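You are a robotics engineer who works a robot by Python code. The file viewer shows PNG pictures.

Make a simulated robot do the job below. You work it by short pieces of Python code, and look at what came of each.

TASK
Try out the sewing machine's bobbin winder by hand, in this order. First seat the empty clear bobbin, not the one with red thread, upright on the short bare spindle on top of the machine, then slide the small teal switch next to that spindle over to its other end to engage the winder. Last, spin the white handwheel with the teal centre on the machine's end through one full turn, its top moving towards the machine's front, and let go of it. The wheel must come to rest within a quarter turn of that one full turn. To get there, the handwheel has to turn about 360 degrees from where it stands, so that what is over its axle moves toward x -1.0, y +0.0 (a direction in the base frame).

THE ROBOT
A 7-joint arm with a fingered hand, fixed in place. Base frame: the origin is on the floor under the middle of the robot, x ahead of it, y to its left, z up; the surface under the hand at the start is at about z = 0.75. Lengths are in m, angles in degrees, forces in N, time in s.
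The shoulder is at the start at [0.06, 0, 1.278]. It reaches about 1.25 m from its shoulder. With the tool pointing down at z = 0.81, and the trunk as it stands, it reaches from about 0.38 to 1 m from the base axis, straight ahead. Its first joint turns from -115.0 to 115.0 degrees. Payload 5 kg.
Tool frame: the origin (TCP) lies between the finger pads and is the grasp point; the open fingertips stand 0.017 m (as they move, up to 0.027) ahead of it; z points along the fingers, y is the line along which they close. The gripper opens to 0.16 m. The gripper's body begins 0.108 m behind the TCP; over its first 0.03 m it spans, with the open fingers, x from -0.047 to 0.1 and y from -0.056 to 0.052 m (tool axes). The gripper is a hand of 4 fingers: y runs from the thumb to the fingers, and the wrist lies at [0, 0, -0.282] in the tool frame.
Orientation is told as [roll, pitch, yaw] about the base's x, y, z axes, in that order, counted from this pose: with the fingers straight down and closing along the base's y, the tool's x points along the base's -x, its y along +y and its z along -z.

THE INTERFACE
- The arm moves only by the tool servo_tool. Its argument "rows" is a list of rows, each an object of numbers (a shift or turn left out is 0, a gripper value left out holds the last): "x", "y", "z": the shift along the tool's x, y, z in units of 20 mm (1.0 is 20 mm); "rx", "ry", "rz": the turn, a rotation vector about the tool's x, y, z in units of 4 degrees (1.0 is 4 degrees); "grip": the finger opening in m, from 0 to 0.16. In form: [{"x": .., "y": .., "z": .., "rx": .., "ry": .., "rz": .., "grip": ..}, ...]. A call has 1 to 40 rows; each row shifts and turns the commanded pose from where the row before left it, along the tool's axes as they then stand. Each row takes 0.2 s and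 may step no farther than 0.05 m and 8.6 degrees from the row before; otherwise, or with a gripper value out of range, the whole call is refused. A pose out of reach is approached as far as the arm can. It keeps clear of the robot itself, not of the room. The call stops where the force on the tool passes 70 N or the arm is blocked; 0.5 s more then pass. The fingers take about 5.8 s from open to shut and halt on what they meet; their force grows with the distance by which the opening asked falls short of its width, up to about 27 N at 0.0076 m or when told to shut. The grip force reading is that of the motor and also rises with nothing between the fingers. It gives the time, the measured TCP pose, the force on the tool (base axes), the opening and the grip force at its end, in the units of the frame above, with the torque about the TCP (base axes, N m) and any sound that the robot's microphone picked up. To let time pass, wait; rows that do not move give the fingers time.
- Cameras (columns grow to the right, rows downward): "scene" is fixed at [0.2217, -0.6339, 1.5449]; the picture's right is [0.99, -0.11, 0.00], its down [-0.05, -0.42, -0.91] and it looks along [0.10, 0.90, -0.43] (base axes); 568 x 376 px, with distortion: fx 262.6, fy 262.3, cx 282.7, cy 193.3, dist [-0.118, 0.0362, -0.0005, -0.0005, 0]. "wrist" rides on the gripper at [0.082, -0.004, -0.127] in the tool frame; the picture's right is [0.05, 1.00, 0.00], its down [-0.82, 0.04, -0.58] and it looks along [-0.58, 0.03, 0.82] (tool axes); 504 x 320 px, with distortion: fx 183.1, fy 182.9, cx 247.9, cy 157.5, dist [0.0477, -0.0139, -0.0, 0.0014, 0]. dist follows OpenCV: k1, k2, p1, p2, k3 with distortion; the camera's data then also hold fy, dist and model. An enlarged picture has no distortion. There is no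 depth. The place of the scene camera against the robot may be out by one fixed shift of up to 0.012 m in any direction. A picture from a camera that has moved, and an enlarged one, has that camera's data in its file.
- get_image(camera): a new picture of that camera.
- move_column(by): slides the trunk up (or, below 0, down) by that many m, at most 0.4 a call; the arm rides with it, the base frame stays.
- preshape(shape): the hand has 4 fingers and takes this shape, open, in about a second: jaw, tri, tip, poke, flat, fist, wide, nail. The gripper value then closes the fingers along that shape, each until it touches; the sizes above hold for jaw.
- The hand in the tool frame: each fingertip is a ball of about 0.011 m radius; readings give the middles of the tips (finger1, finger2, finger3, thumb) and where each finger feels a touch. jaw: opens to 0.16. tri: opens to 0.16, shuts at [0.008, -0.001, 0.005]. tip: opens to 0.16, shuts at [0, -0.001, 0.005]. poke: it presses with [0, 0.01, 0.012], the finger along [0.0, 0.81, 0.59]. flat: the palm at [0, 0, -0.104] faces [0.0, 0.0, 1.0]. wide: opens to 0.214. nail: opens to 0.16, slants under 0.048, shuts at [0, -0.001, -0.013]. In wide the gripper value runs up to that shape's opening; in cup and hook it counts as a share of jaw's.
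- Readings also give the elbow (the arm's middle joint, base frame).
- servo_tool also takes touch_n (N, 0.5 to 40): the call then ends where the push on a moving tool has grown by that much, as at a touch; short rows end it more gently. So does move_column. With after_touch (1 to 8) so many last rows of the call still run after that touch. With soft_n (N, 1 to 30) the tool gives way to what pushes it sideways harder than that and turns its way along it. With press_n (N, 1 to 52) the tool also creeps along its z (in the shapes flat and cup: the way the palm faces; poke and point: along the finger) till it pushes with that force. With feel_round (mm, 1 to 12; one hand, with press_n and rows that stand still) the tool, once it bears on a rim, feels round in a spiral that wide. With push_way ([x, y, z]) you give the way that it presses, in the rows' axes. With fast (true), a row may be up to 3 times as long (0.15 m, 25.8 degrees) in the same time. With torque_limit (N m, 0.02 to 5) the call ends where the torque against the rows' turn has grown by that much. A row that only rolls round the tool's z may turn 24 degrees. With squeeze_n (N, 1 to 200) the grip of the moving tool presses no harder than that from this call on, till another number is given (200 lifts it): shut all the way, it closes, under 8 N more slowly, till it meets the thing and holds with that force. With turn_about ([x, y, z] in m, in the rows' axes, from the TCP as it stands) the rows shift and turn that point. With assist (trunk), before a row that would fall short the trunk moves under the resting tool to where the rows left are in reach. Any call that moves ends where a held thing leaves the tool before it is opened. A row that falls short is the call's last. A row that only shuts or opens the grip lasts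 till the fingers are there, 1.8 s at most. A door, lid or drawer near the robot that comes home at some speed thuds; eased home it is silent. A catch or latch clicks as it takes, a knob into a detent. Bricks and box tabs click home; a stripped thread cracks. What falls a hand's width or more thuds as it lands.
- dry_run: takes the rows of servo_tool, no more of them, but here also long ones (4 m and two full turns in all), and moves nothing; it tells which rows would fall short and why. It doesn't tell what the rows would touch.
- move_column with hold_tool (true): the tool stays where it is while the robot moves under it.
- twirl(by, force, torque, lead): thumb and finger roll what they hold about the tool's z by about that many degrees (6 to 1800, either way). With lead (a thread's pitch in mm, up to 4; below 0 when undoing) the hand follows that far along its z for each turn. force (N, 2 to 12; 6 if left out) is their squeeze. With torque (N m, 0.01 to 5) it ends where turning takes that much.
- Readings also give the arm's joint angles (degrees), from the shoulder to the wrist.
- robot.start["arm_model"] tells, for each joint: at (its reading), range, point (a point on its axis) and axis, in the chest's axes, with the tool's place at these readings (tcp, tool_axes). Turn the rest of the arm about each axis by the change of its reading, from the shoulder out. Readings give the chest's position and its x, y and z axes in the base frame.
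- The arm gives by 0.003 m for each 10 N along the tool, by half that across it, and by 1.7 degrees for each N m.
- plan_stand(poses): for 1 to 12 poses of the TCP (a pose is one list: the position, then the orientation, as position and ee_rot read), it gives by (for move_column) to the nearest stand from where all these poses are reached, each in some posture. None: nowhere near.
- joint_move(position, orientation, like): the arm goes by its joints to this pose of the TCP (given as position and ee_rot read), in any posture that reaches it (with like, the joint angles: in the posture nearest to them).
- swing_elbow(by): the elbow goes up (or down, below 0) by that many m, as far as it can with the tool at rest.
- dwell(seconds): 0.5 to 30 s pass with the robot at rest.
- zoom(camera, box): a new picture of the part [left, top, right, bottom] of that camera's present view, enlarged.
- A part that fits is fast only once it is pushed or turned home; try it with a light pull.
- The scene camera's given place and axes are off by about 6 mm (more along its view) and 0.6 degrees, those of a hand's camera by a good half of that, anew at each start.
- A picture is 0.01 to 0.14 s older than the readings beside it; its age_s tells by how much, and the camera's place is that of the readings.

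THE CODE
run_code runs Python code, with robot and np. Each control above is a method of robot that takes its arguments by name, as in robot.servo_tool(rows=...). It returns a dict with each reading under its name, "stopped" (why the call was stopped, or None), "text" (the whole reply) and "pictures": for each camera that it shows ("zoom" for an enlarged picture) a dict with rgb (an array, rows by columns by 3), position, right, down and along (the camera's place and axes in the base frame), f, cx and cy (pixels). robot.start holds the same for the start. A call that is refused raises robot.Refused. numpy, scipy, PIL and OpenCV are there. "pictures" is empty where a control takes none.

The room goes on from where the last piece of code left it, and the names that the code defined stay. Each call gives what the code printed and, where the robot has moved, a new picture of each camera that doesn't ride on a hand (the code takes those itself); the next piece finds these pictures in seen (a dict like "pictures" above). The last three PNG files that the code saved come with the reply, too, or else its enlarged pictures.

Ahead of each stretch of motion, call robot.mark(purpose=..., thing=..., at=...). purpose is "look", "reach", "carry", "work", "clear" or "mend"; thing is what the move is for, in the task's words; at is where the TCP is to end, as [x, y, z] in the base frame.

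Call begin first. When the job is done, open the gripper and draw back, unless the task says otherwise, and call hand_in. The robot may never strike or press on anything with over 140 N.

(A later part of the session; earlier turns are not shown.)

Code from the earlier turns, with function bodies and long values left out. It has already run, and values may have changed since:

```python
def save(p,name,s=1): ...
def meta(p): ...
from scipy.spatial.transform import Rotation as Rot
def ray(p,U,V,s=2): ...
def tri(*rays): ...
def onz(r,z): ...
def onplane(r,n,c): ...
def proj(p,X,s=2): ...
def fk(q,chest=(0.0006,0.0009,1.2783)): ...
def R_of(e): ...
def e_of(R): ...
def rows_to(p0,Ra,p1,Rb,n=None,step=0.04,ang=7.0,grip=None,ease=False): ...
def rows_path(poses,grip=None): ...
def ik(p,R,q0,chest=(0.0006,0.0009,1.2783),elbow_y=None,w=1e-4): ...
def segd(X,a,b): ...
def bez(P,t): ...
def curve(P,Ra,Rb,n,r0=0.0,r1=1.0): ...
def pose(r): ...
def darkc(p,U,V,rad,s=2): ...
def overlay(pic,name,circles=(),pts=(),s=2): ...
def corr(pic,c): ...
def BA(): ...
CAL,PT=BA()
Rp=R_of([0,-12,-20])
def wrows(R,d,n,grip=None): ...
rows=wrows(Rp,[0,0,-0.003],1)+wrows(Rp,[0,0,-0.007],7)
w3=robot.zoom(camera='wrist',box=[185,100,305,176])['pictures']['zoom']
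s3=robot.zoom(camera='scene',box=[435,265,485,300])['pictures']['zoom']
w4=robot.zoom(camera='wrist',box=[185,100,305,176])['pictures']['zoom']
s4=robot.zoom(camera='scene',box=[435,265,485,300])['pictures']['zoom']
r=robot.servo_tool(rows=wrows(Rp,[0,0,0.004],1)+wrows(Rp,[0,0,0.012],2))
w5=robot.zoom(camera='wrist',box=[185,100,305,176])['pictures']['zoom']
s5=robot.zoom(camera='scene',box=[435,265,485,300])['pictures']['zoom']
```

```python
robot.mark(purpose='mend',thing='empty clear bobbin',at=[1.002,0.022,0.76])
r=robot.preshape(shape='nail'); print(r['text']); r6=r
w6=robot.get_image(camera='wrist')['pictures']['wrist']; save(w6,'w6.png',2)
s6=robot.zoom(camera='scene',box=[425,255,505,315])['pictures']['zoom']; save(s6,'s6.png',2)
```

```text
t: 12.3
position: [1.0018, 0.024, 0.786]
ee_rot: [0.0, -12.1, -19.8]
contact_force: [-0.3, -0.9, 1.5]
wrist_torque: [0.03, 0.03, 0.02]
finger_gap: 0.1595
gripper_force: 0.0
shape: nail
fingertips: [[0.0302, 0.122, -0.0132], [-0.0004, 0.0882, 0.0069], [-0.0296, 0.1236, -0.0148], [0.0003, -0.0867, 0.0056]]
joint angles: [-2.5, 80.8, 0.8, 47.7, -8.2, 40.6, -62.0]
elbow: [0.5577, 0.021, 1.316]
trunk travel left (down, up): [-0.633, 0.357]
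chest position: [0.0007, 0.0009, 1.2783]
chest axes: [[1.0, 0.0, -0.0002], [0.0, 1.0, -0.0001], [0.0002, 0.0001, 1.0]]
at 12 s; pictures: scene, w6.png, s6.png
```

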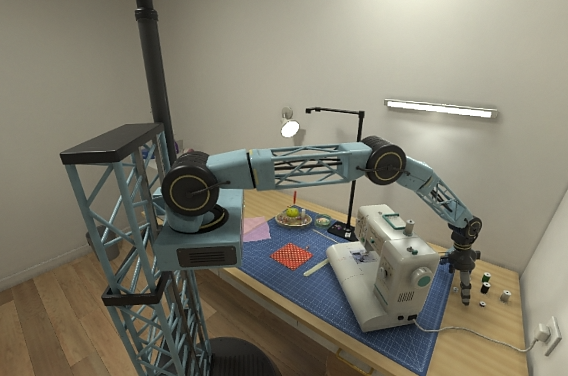

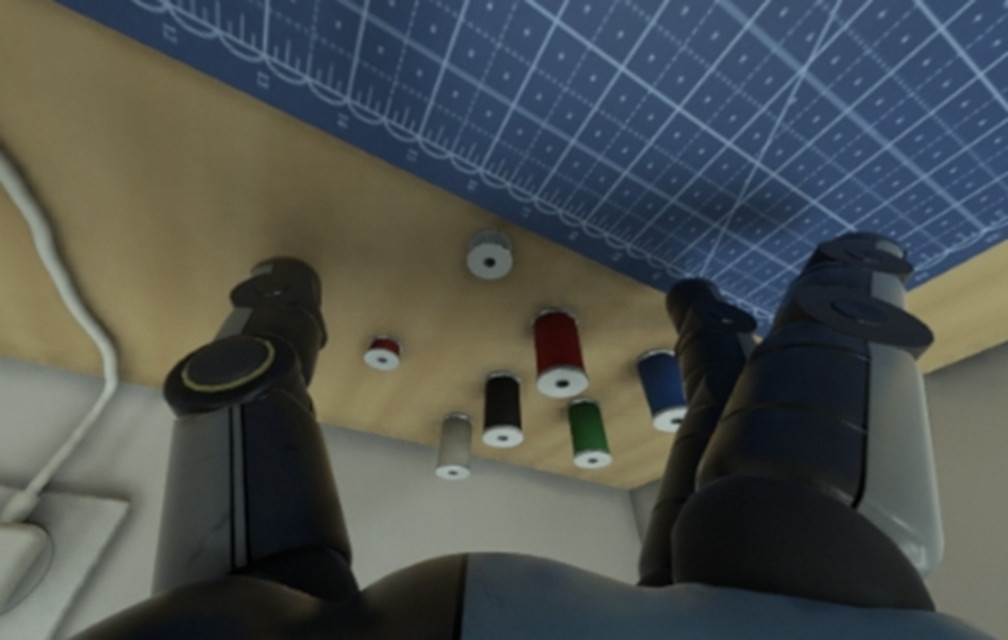

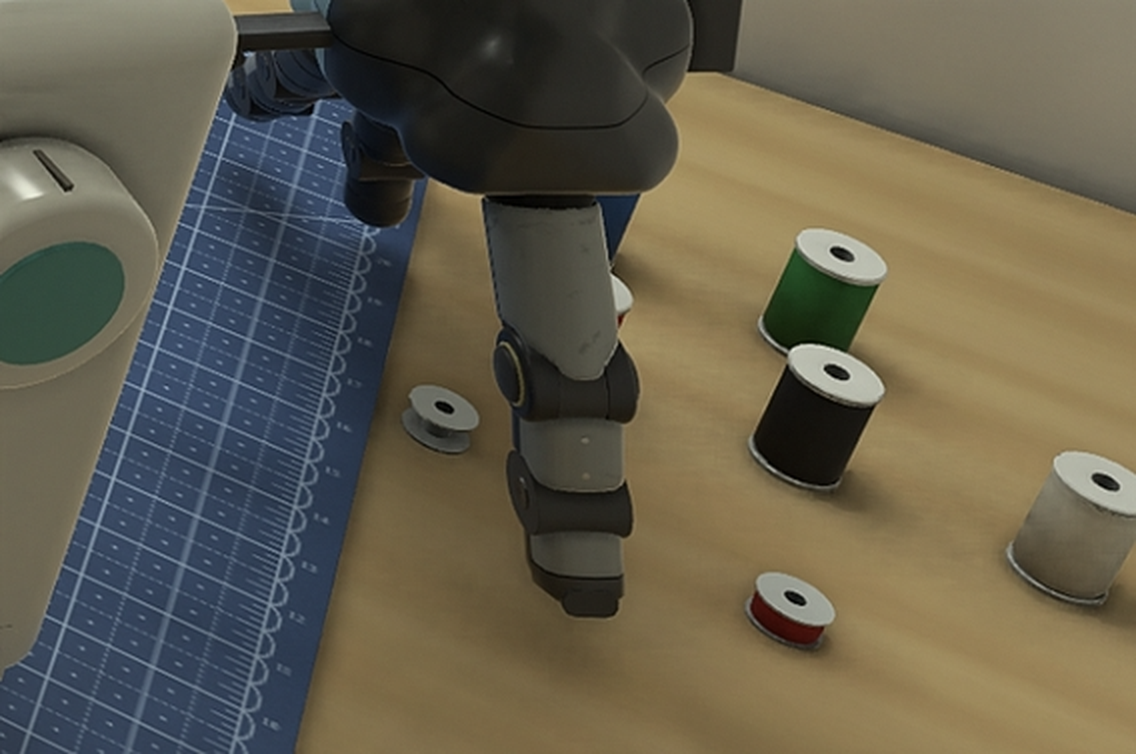

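```python
r=robot.servo_tool(rows=[{'grip':0.031}]*3); print(r['text']); r7=r
if r['finger_gap']>0.034:
    r=robot.servo_tool(rows=[{'grip':0.031}]*int(np.ceil((r['finger_gap']-0.031)/0.0055))); print(r['text']); r7=r
w7=robot.get_image(camera='wrist')['pictures']['wrist']; save(w7,'w7.png',2)
w7z=robot.zoom(camera='wrist',box=[185,110,305,186])['pictures']['zoom']; save(w7z,'w7z.png',2)
s7=robot.zoom(camera='scene',box=[435,265,485,300])['pictures']['zoom']; save(s7,'s7.png',2)
B2=onz(ray(corr(s6,CAL['s']),*darkc(s6,443,407,20)),0.761); print(B2)
```

```text
t: 15.6
position: [1.0018, 0.024, 0.786]
ee_rot: [0.0, -12.1, -19.8]
contact_force: [-0.4, -0.7, -0.5]
mean force: [0.09, -0.16, -0.07]
wrist_torque: [-0.02, 0.02, 0.01]
finger_gap: 0.0312
gripper_force: 0.1
shape: nail
fingertips: [[0.0294, 0.1229, -0.0133], [-0.0003, 0.0256, -0.0122], [-0.0304, 0.1255, -0.0158], [0.0003, -0.0293, -0.0141]]
joint angles: [-2.5, 80.8, 0.8, 47.7, -8.2, 40.6, -62.0]
elbow: [0.5577, 0.021, 1.316]
joints allow a turn about the tool's z of: [260.0, -130.0]
trunk travel left (down, up): [-0.633, 0.357]
chest position: [0.0007, 0.0009, 1.2783]
chest axes: [[1.0, 0.0, -0.0002], [0.0, 1.0, -0.0001], [0.0002, 0.0001, 1.0]]
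[0.9999 0.0214 0.761 ]
at 16 s; pictures: scene, w7.png, w7z.png, s7.png
```

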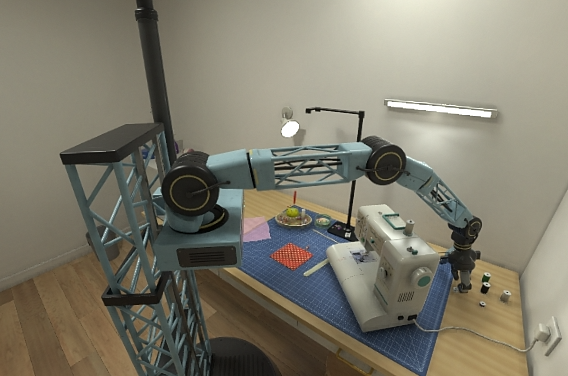

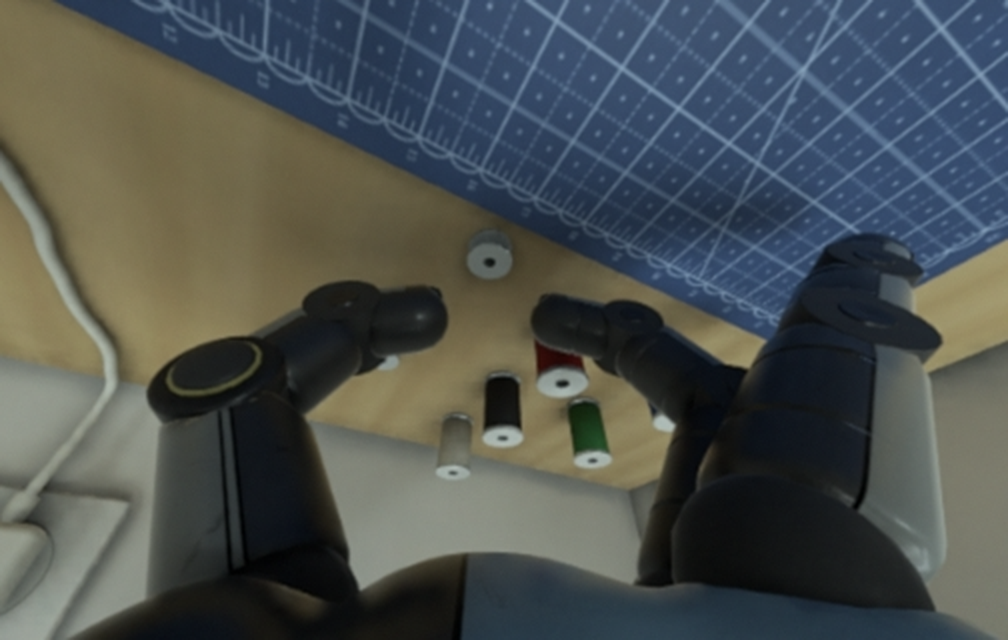

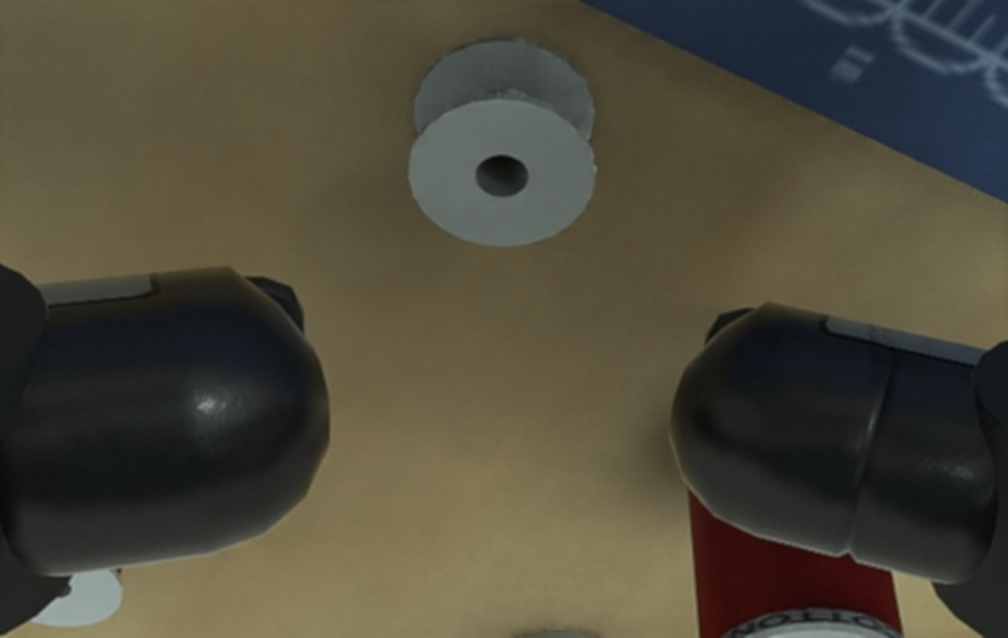

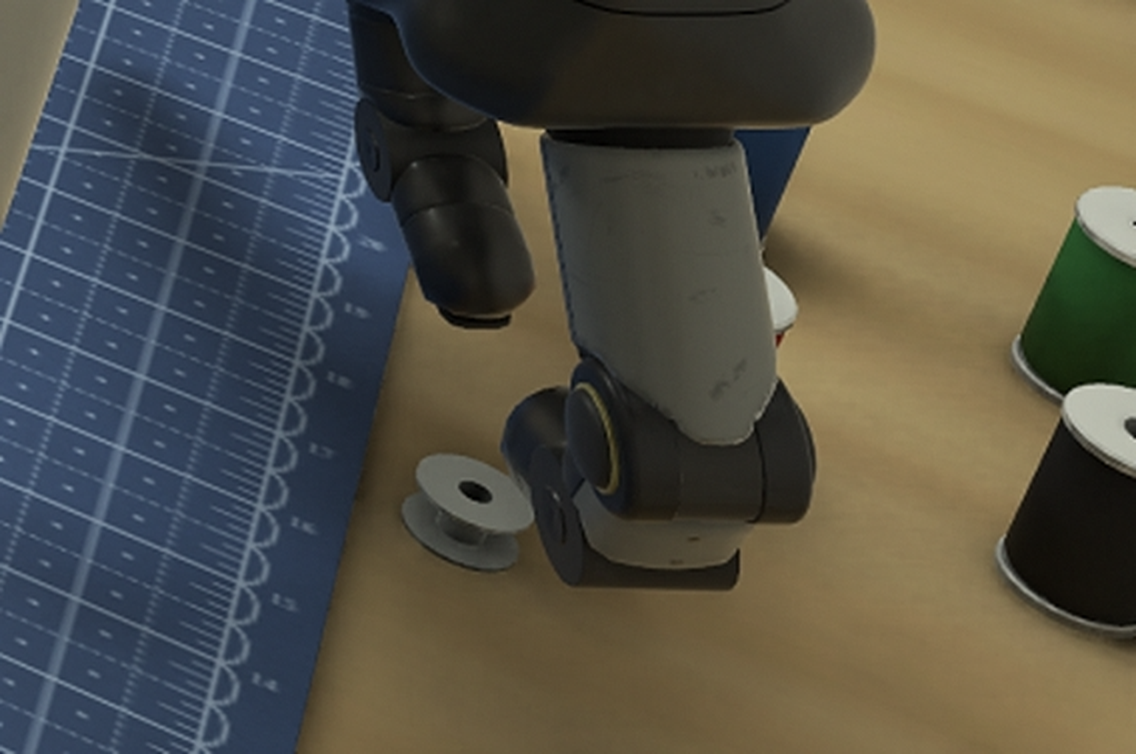

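```python
qn=r7['joint angles']
for tilt in (4,5,6,7,8,12):
    Rn=R_of([0,-tilt,-23]); t=np.array([B2[0],B2[1],0.7635])-Rn@np.array([0,-0.001,-0.013])
    q,e=ik(t,Rn,qn,elbow_y=0.021); _,_,pts,ax=fk(q)
    print(tilt,t,q.round(0),round(e,4),'pin',round(segd(np.array([0.715,0.027,1.106]),pts[4],pts[5]),3),'spool',round(segd(np.array([0.726,0.027,1.098]),pts[4],pts[5]),3),'edge',round(segd(np.array([0.757,0.025,1.05]),pts[4],pts[5]),3))
zc=robot.zoom(camera='scene',box=[370,130,510,240])['pictures']['zoom']
_,_,pts,ax=fk(qn)
overlay(corr(zc,CAL['s']),'a.png',[(pts[4]+(pts[5]-pts[4])*k,ax[4],0.055) for k in (0,0.3,0.6,0.85)],pts)
```

```text
4 [1.0011 0.0219 0.7505] [ -3.  93.  -4.  25.   3.  58. -65.] 0.0 pin 0.061 spool 0.063 edge 0.091
5 [1.0013 0.0218 0.7505] [ -3.  91.  -3.  29.   1.  55. -65.] 0.0 pin 0.067 spool 0.068 edge 0.095
6 [1.0016 0.0217 0.7506] [ -2.  90.  -2.  31.  -1.  53. -64.] 0.0 pin 0.072 spool 0.073 edge 0.097
7 [1.0018 0.0217 0.7506] [ -2.  89.  -1.  34.  -3.  51. -63.] 0.0 pin 0.075 spool 0.076 edge 0.099
8 [1.002  0.0216 0.7506] [ -2.  88.  -0.  36.  -4.  49. -62.] 0.0 pin 0.078 spool 0.078 edge 0.1
12 [1.0028 0.0212 0.7508] [ -2.  85.   2.  43. -10.  41. -58.] 0.0 pin 0.083 spool 0.082 edge 0.101
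at 16 s; pictures: a.png
```

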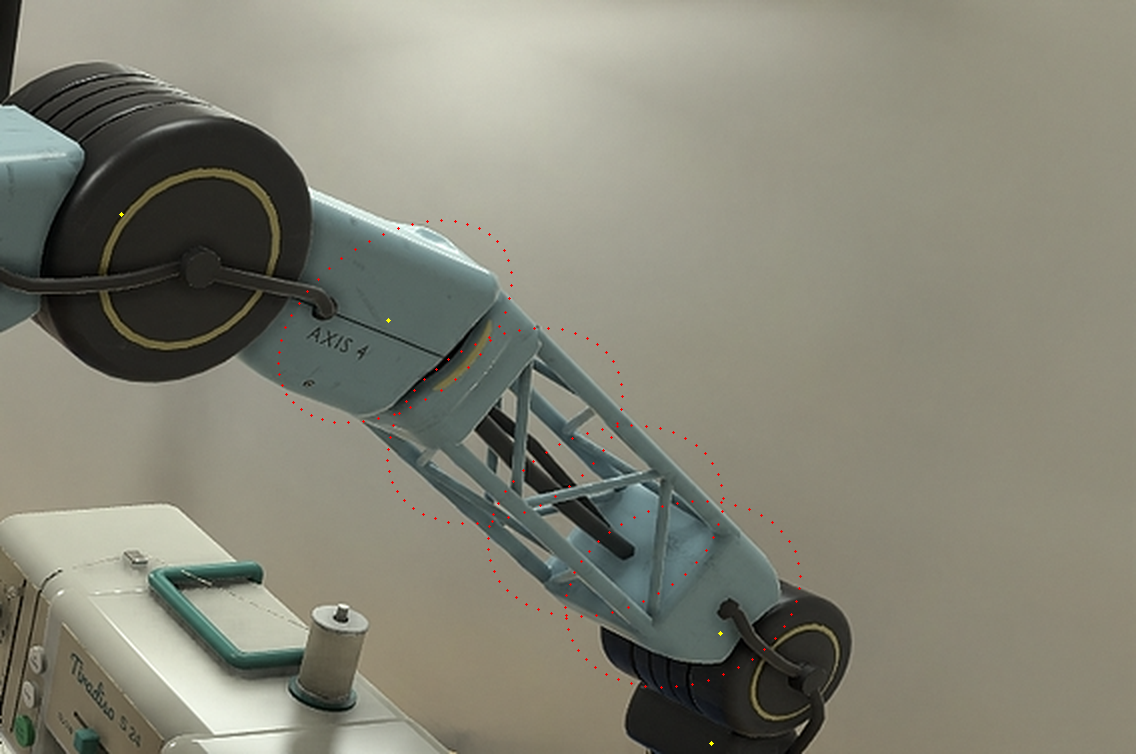

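```python
Rn=R_of([0,-6,-23]); tn=np.array([B2[0],B2[1],0.7635])-Rn@np.array([0,-0.001,-0.013])
p,R=pose(r7)
path=curve([p,tn+[0,0,0.022],tn+[0,0,0.005]],R,Rn,5,0,0.8)
r=robot.servo_tool(rows=rows_path(path)); print(r['text']); r8=r
w8=robot.zoom(camera='wrist',box=[185,110,305,186])['pictures']['zoom']
s8=robot.zoom(camera='scene',box=[435,265,485,300])['pictures']['zoom']; save(s8,'s8.png',2)
zc=robot.zoom(camera='scene',box=[370,150,510,260])['pictures']['zoom']; save(zc,'zc.png',2)
def toolcam(pic):
    q=dict(pic); q['position']=np.array([0.0822,-0.004,-0.1274]); q['along']=np.array([-0.5763,0.0302,0.8167]); q['right']=np.array([0.0527,0.9986,0.0002]); q['down']=np.array([-0.8155,0.0432,-0.5771])
    return corr(q,TC)
TC=np.zeros(6)
f2=np.array([0,0.0262,-0.0122]);th=np.array([0,-0.0282,-0.0141])
overlay(toolcam(w8),'w8.png',[(f2,None,0.010),(th,None,0.012)],[f2,th])
print(proj(toolcam(w8),f2),proj(toolcam(w8),th))
```

```text
t: 17.0
position: [1.0008, 0.021, 0.7566]
ee_rot: [-0.2, -6.2, -22.9]
contact_force: [-0.7, -0.5, -0.3]
wrist_torque: [0.03, 0.01, 0.02]
finger_gap: 0.0312
gripper_force: 0.0
shape: nail
fingertips: [[0.0299, 0.1227, -0.0141], [-0.0003, 0.0256, -0.0122], [-0.0304, 0.1255, -0.0158], [0.0003, -0.0293, -0.0141]]
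joint angles: [-1.4, 89.1, 2.4, 32.9, -6.4, 52.6, -62.1]
elbow: [0.5575, 0.0127, 1.2424]
joints allow a turn about the tool's z of: [250.0, -120.0]
trunk travel left (down, up): [-0.633, 0.357]
chest position: [0.0007, 0.0009, 1.2783]
chest axes: [[1.0, 0.0, -0.0002], [0.0, 1.0, -0.0001], [0.0002, 0.0001, 1.0]]
[808.3629 418.5749] [213.9733 405.1715]
at 17 s; pictures: scene, s8.png, zc.png, w8.png
```

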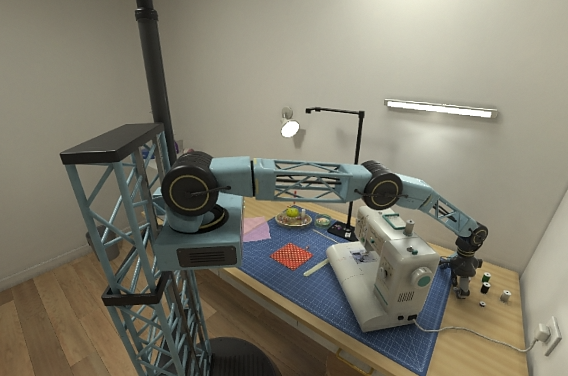

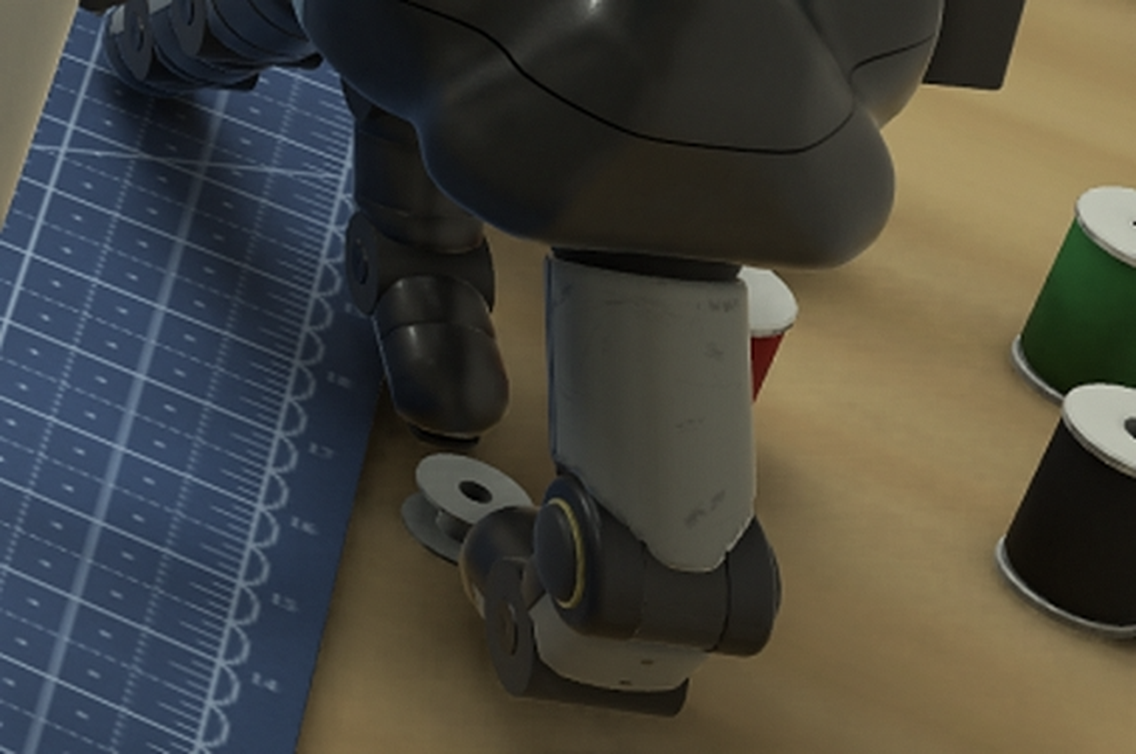

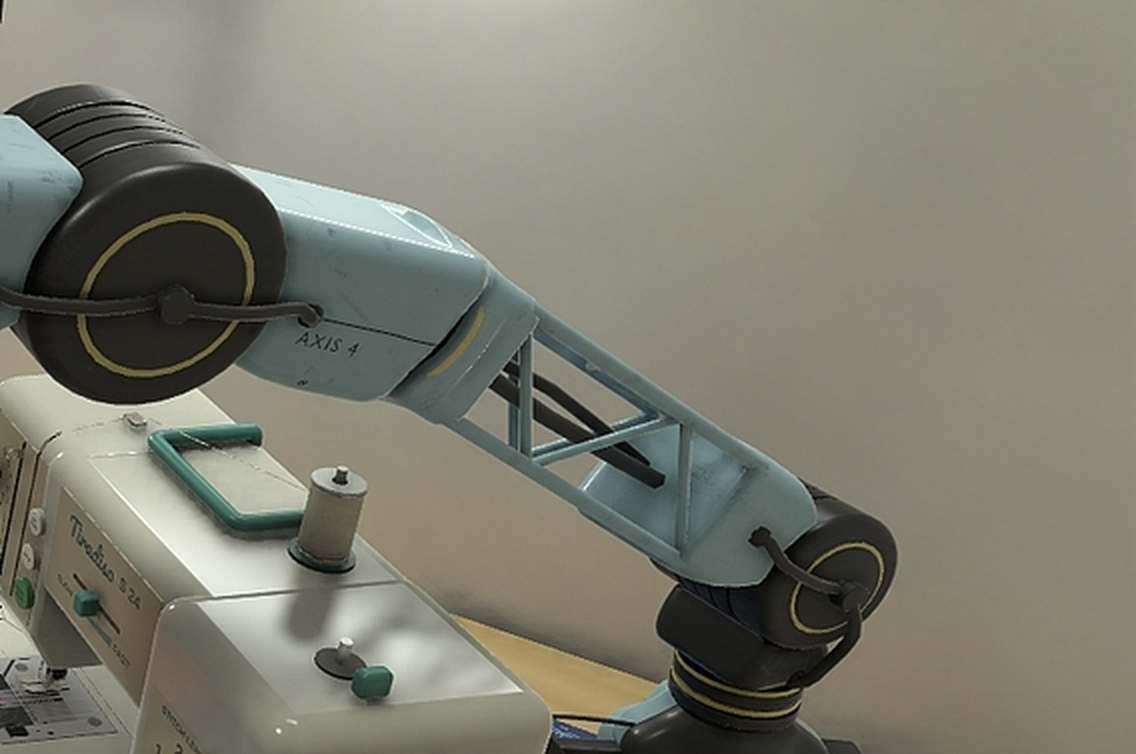

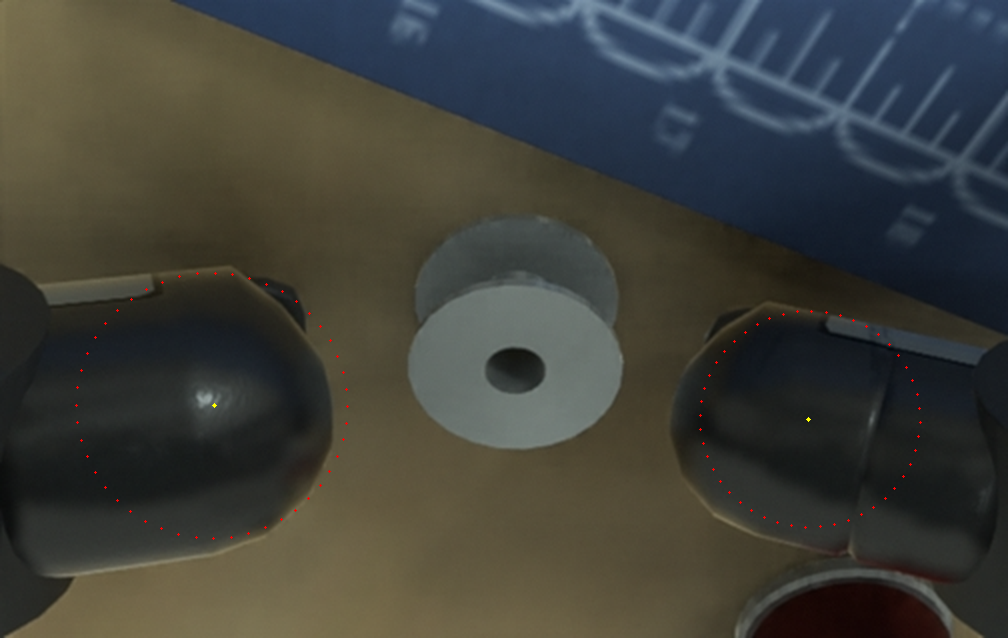

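```python
dn=[float(v) for v in Rn.T@np.array([0,0,-1.0])]
r=robot.servo_tool(rows=[{'y':0.055,'x':-0.02},{},{},{}],press_n=3,push_way=dn); print(r['text']); r9=r
w9=robot.zoom(camera='wrist',box=[185,110,305,186])['pictures']['zoom']; save(w9,'w9.png',2)
s9=robot.zoom(camera='scene',box=[435,265,485,300])['pictures']['zoom']; save(s9,'s9.png',2)
```

```text
t: 18.2
position: [1.0016, 0.0225, 0.7512]
ee_rot: [0.2, -6.1, -22.9]
contact_force: [-1.2, -0.9, 1.1]
mean force: [0.02, -0.46, 0.78]
wrist_torque: [0.19, -0.02, 0.04]
finger_gap: 0.0308
gripper_force: 0.2
shape: nail
fingertips: [[0.0301, 0.1239, -0.0138], [-0.0003, 0.0256, -0.0122], [-0.0304, 0.1255, -0.0158], [0.0003, -0.0293, -0.0141]]
touch: [[0.0311, 0.1237, -0.004], -, -, -]
joint angles: [-1.4, 89.8, 2.7, 31.9, -6.2, 52.7, -62.4]
elbow: [0.5601, 0.0149, 1.2376]
joints allow a turn about the tool's z of: [250.0, -120.0]
trunk travel left (down, up): [-0.633, 0.357]
chest position: [0.0006, 0.0009, 1.2783]
chest axes: [[1.0, -0.0001, -0.0001], [0.0001, 1.0, 0.0], [0.0001, 0.0, 1.0]]
at 18 s; pictures: scene, w9.png, s9.png
```

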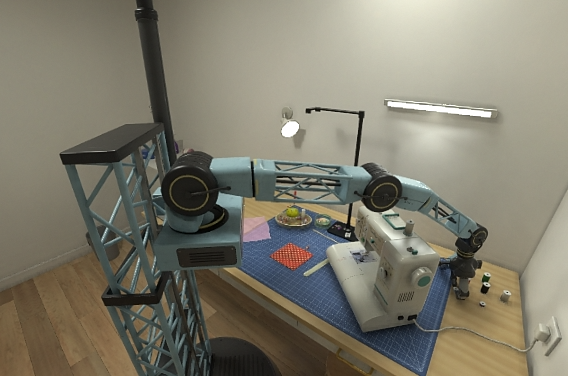

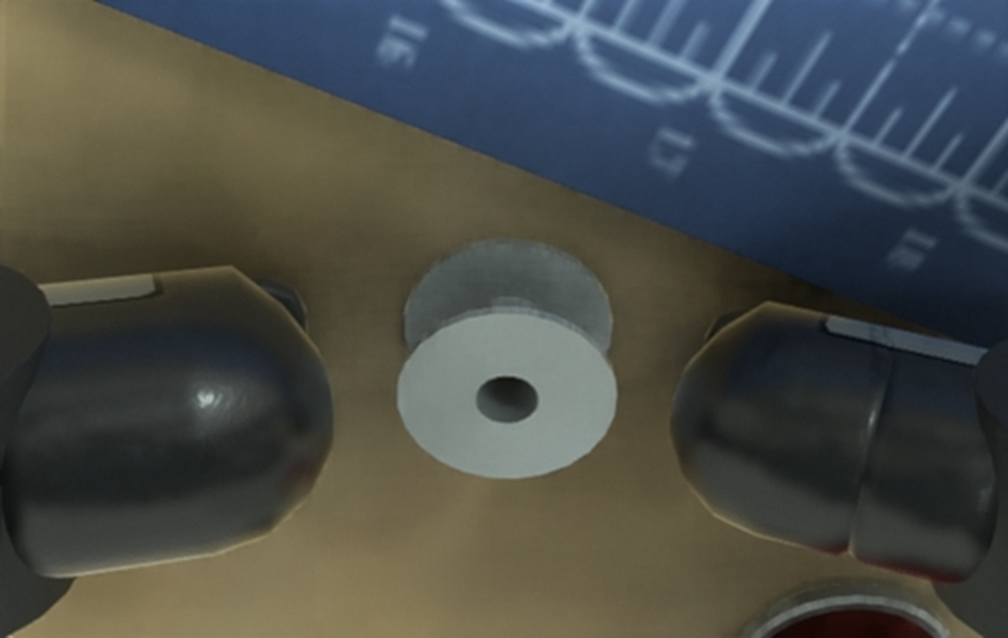

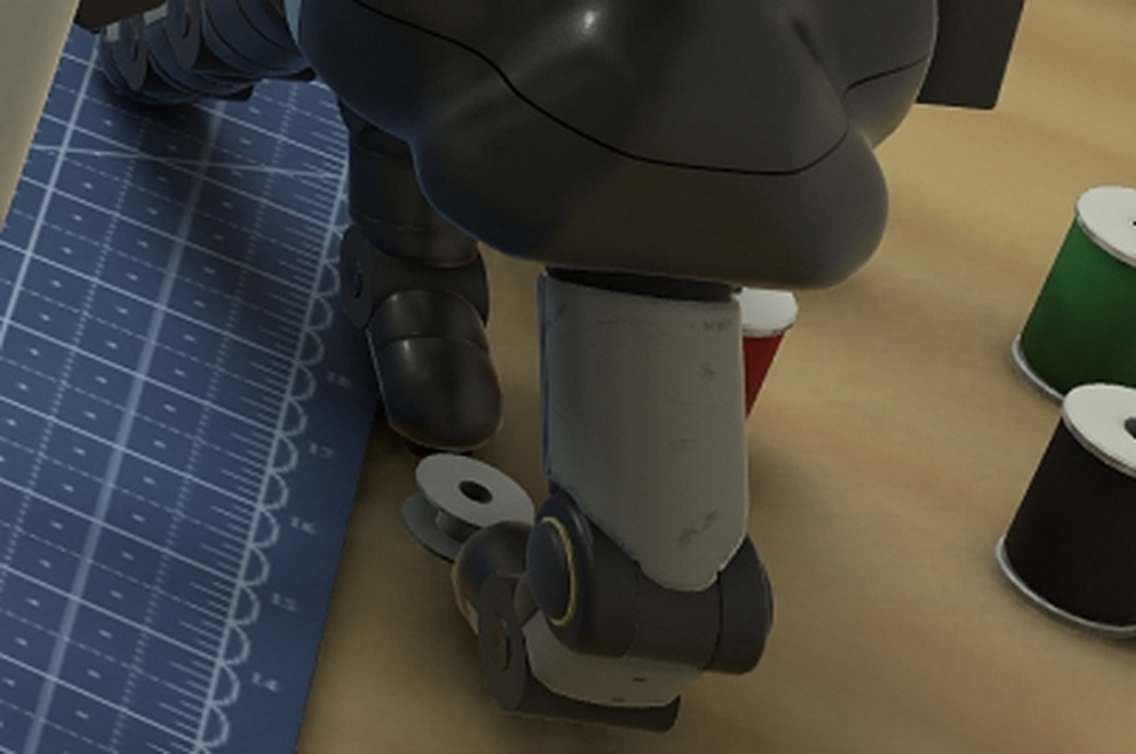

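```python
r=robot.servo_tool(rows=[{'rx':-0.3},{},{},{},{}],press_n=3.5,push_way=dn); print(r['text']); r10=r
w10=robot.zoom(camera='wrist',box=[185,110,305,186])['pictures']['zoom']; save(w10,'w10.png',2)
```

```text
t: 19.7
position: [1.0022, 0.0225, 0.7483]
ee_rot: [0.9, -6.0, -22.9]
contact_force: [0.6, 0.4, 2.7]
mean force: [-0.3, -0.29, 2.25]
wrist_torque: [0.02, 0.04, 0.02]
finger_gap: 0.0316
gripper_force: 0.0
shape: nail
fingertips: [[0.0304, 0.1244, -0.0149], [-0.0003, 0.0256, -0.0122], [-0.0304, 0.1255, -0.0158], [0.0004, -0.028, -0.014]]
touch: [[0.0309, 0.1235, -0.0048], [0.006, 0.0201, -0.0012], -, [0.0063, -0.0199, -0.0026]]
joint angles: [-1.0, 90.1, 3.2, 31.6, -5.9, 52.7, -62.9]
elbow: [0.5582, 0.0096, 1.2337]
joints allow a turn about the tool's z of: [250.0, -120.0]
trunk travel left (down, up): [-0.633, 0.357]
chest position: [0.0005, 0.0009, 1.2782]
chest axes: [[1.0, 0.0001, 0.0], [-0.0001, 1.0, -0.0001], [0.0, 0.0001, 1.0]]
at 20 s; pictures: scene, w10.png
```

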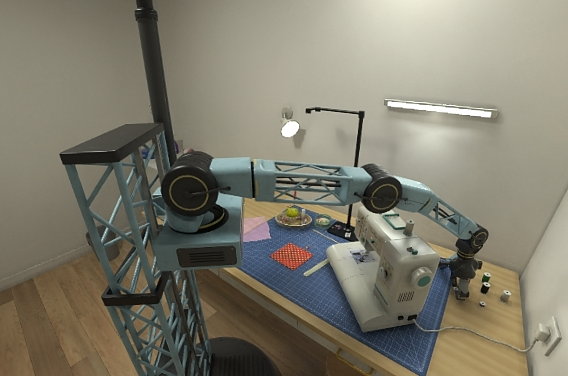

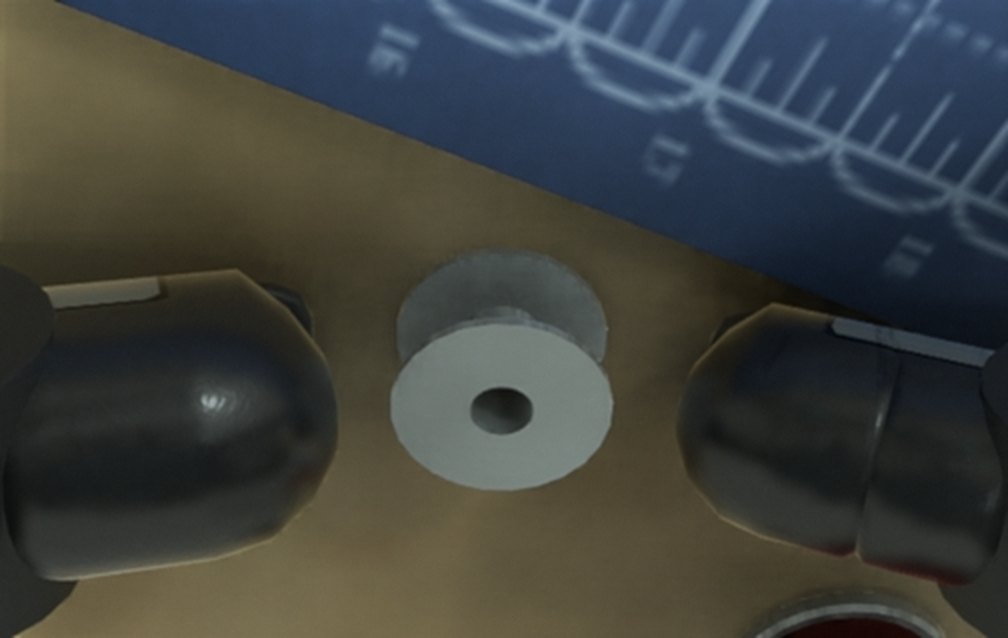

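```python
r=robot.servo_tool(rows=[{'grip':0.0}],squeeze_n=5,press_n=3,push_way=dn); print(r['text']); r11=r
w11=robot.zoom(camera='wrist',box=[185,110,305,186])['pictures']['zoom']; save(w11,'w11.png',2)
s11=robot.zoom(camera='scene',box=[435,265,485,300])['pictures']['zoom']; save(s11,'s11.png',2)
```

```text
t: 21.2
position: [1.0036, 0.0235, 0.7487]
ee_rot: [1.7, -5.9, -23.1]
contact_force: [0.7, 1.8, 3.3]
wrist_torque: [0.46, -0.14, -0.05]
finger_gap: 0.0167
gripper_force: 4.7
shape: nail
fingertips: [[0.0303, 0.1211, -0.0123], [-0.0005, 0.0174, -0.0124], [-0.0303, 0.1147, -0.0065], [0.0003, -0.0222, -0.0139]]
touch: [[0.0305, 0.1205, -0.0039], [0.0004, 0.0077, -0.0114], [-0.0263, 0.1156, 0.0021], [0.0013, -0.0125, -0.0136]]
joint angles: [-0.7, 89.9, 3.6, 32.1, -5.6, 52.1, -63.3]
elbow: [0.5586, 0.0094, 1.235]
joints allow a turn about the tool's z of: [250.0, -120.0]
trunk travel left (down, up): [-0.633, 0.357]
chest position: [0.0004, 0.0009, 1.2783]
chest axes: [[1.0, 0.0002, 0.0001], [-0.0002, 1.0, -0.0001], [-0.0001, 0.0001, 1.0]]
at 21 s; pictures: scene, w11.png, s11.png
```

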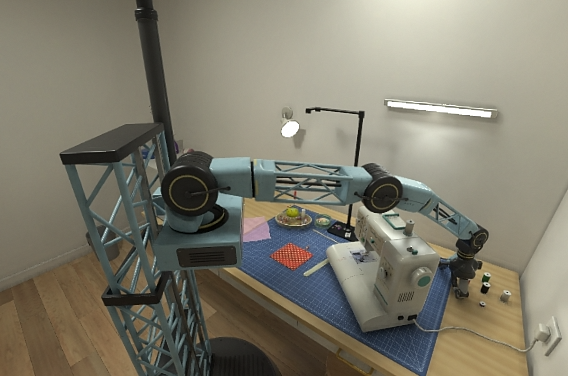

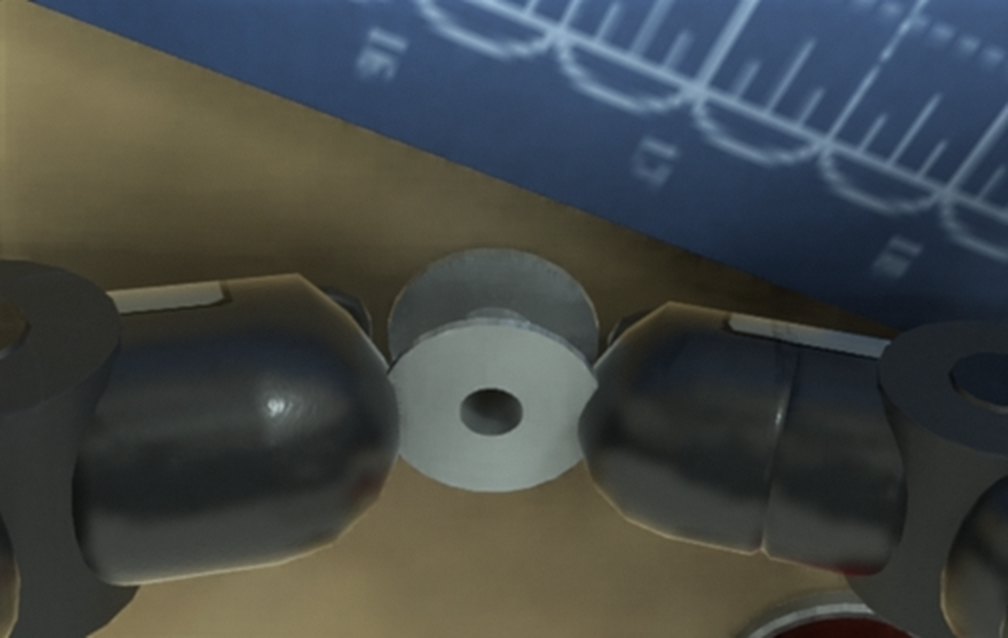

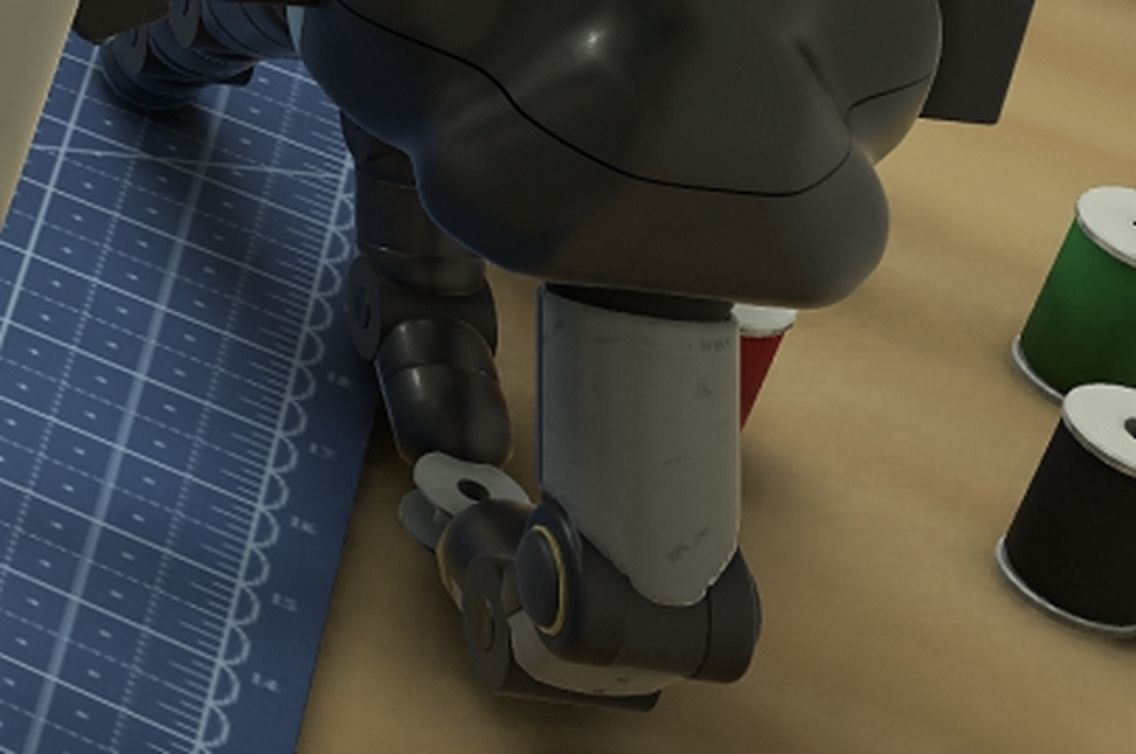

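```python
robot.mark(purpose='carry',thing='empty clear bobbin',at=[0.673,-0.059,1.055])
Rc=Rn@Rot.from_rotvec([np.radians(-1.2),0,0]).as_matrix()
r=robot.servo_tool(rows=wrows(Rc,[0,0,0.032],4)); print(r['text']); r12=r
w12=robot.zoom(camera='wrist',box=[185,110,305,186])['pictures']['zoom']; save(w12,'w12.png',2)
s12=robot.zoom(camera='scene',box=[435,265,485,300])['pictures']['zoom']; save(s12,'s12.png',2)
```

```text
t: 22.5
position: [1.0024, 0.0257, 0.7791]
ee_rot: [1.3, -6.2, -22.8]
contact_force: [0.7, 0.1, -0.7]
wrist_torque: [-0.01, 0.0, -0.01]
finger_gap: 0.0159
gripper_force: 5.1
shape: nail
fingertips: [[0.0303, 0.0995, 0.0022], [-0.0005, 0.0174, -0.0124], [-0.0303, 0.0999, 0.0015], [0.0003, -0.0222, -0.0139]]
touch: [-, [0.0011, 0.008, -0.0118], -, [-0.0005, -0.012, -0.0133]]
joint angles: [-0.8, 85.7, 3.4, 37.0, -5.9, 51.3, -62.8]
elbow: [0.5586, 0.0104, 1.2728]
joints allow a turn about the tool's z of: [250.0, -120.0]
trunk travel left (down, up): [-0.633, 0.357]
chest position: [0.0008, 0.001, 1.2782]
chest axes: [[1.0, 0.0, -0.0002], [0.0, 1.0, -0.0001], [0.0002, 0.0001, 1.0]]
at 23 s; pictures: scene, w12.png, s12.png
```

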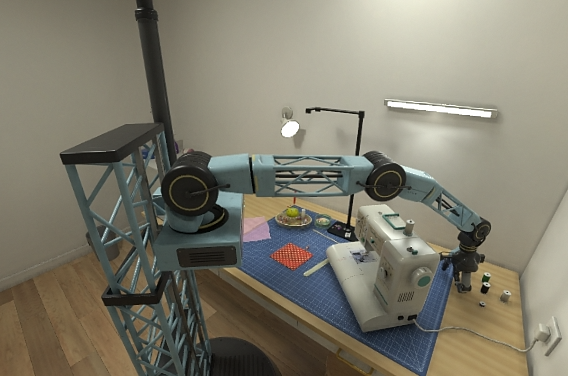

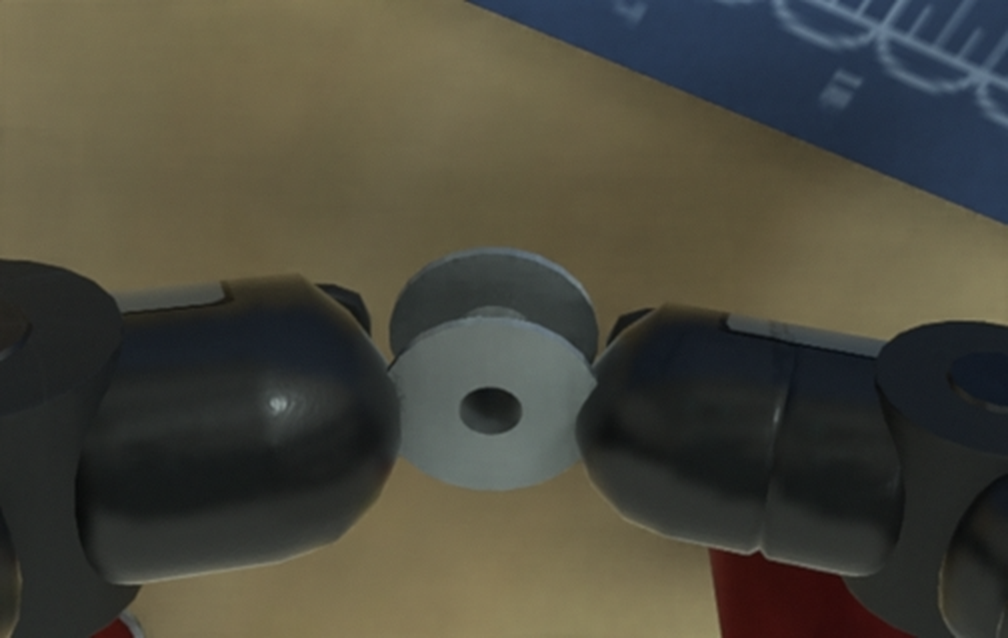

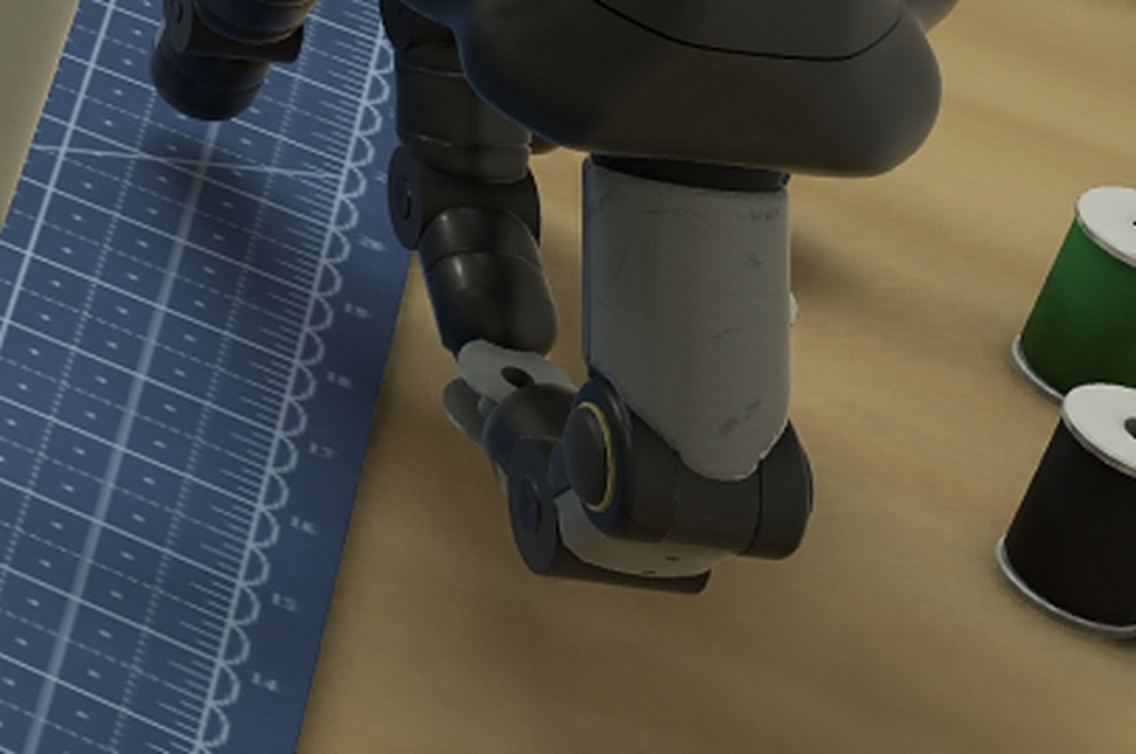

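```python
Rs=Rot.from_euler('z',-64,degrees=True).as_matrix()@Rc
print(e_of(Rs))
SP=PT['sp'].copy()
bt=np.array([0.0003,-0.002,-0.0128])   # bobbin top centre in the tool
ts=SP+[0,0,0.011+0.024]-Rs@bt; print(ts)
pc=np.array([1.0022,0.0240,0.7797])
path=curve([pc,[1.002,0.02,1.02],[0.94,-0.09,1.21],[0.70,ts[1],1.19],ts],Rc,Rs,26,0.2,0.72)
for pp,RR in path[::2]: print(pp,e_of(RR).round(0),(pp+RR@[0,-0.09,-0.03]).round(3))
rows=rows_path(path)
d=robot.dry_run(rows=rows); print(d['text'])
if 'every row' in d['text']:
    r=robot.servo_tool(rows=rows); print(r['text']); r13=r
    w13=robot.zoom(camera='wrist',box=[175,85,315,174])['pictures']['zoom']; save(w13,'w13.png',2)
    s13=robot.zoom(camera='scene',box=[385,225,445,265])['pictures']['zoom']; save(s13,'s13.png',2)
    wf=robot.get_image(camera='wrist')['pictures']['wrist']; save(wf,'wf.png',2)
```

```text
[  1.2  -6.  -87. ]
[ 0.675  -0.0608  1.0891]
[1.0022 0.024  0.7797] [  1.  -6. -23.] [ 0.964 -0.058  0.808]
[1.0019 0.0232 0.8035] [  1.  -6. -23.] [ 0.964 -0.059  0.831]
[1.0005 0.0207 0.8394] [  1.  -6. -23.] [ 0.962 -0.062  0.867]
[0.9966 0.0152 0.885 ] [  1.  -6. -25.] [ 0.956 -0.066  0.913]
[0.9883 0.0062 0.9374] [  1.  -6. -32.] [ 0.937 -0.069  0.965]
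[ 0.9731 -0.0063  0.9935] [  1.  -6. -43.] [ 0.909 -0.071  1.021]
[ 0.9483 -0.0215  1.0491] [  1.  -6. -55.] [ 0.872 -0.071  1.077]
[ 0.9115 -0.0374  1.0986] [  1.  -6. -68.] [ 0.827 -0.069  1.127]
[ 0.8627 -0.0511  1.1353] [  1.  -6. -78.] [ 0.773 -0.067  1.163]
[ 0.807  -0.0597  1.1533] [  1.  -6. -85.] [ 0.716 -0.064  1.181]
[ 0.7535 -0.063   1.1519] [  1.  -6. -87.] [ 0.663 -0.065  1.18 ]
[ 0.7108 -0.0626  1.1352] [  1.  -6. -87.] [ 0.62  -0.064  1.163]
[ 0.6848 -0.0613  1.1107] [  1.  -6. -87.] [ 0.594 -0.063  1.139]
[ 0.675  -0.0608  1.0891] [  1.  -6. -87.] [ 0.584 -0.063  1.117]
every row is in reach
fingertips at the last pose, as now bent (base frame): [[0.773, -0.027, 1.086], [0.692, -0.06, 1.102], [0.776, -0.086, 1.093], [0.653, -0.062, 1.103]]
t: 28.1
position: [0.6747, -0.0635, 1.0893]
ee_rot: [1.4, -5.9, -86.7]
contact_force: [-0.2, 0.2, 0.6]
wrist_torque: [0.01, 0.02, 0.0]
finger_gap: 0.0159
gripper_force: 4.9
shape: nail
fingertips: [[0.0303, 0.0995, 0.0022], [-0.0005, 0.0174, -0.0124], [-0.0303, 0.0999, 0.0015], [0.0003, -0.0222, -0.0139]]
touch: [-, [0.0014, 0.0075, -0.012], -, [-0.0006, -0.012, -0.0127]]
joint angles: [-8.0, 29.5, -14.1, 111.2, 2.0, 38.0, -9.1]
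elbow: [0.3406, 0.0302, 1.6936]
joints allow a turn about the tool's z of: [230.0, -220.0]
trunk travel left (down, up): [-0.633, 0.357]
chest position: [0.0008, 0.0008, 1.2783]
chest axes: [[1.0, 0.0, -0.0003], [0.0, 1.0, 0.0], [0.0003, 0.0, 1.0]]
at 28 s; pictures: scene, w13.png, s13.png, wf.png
```

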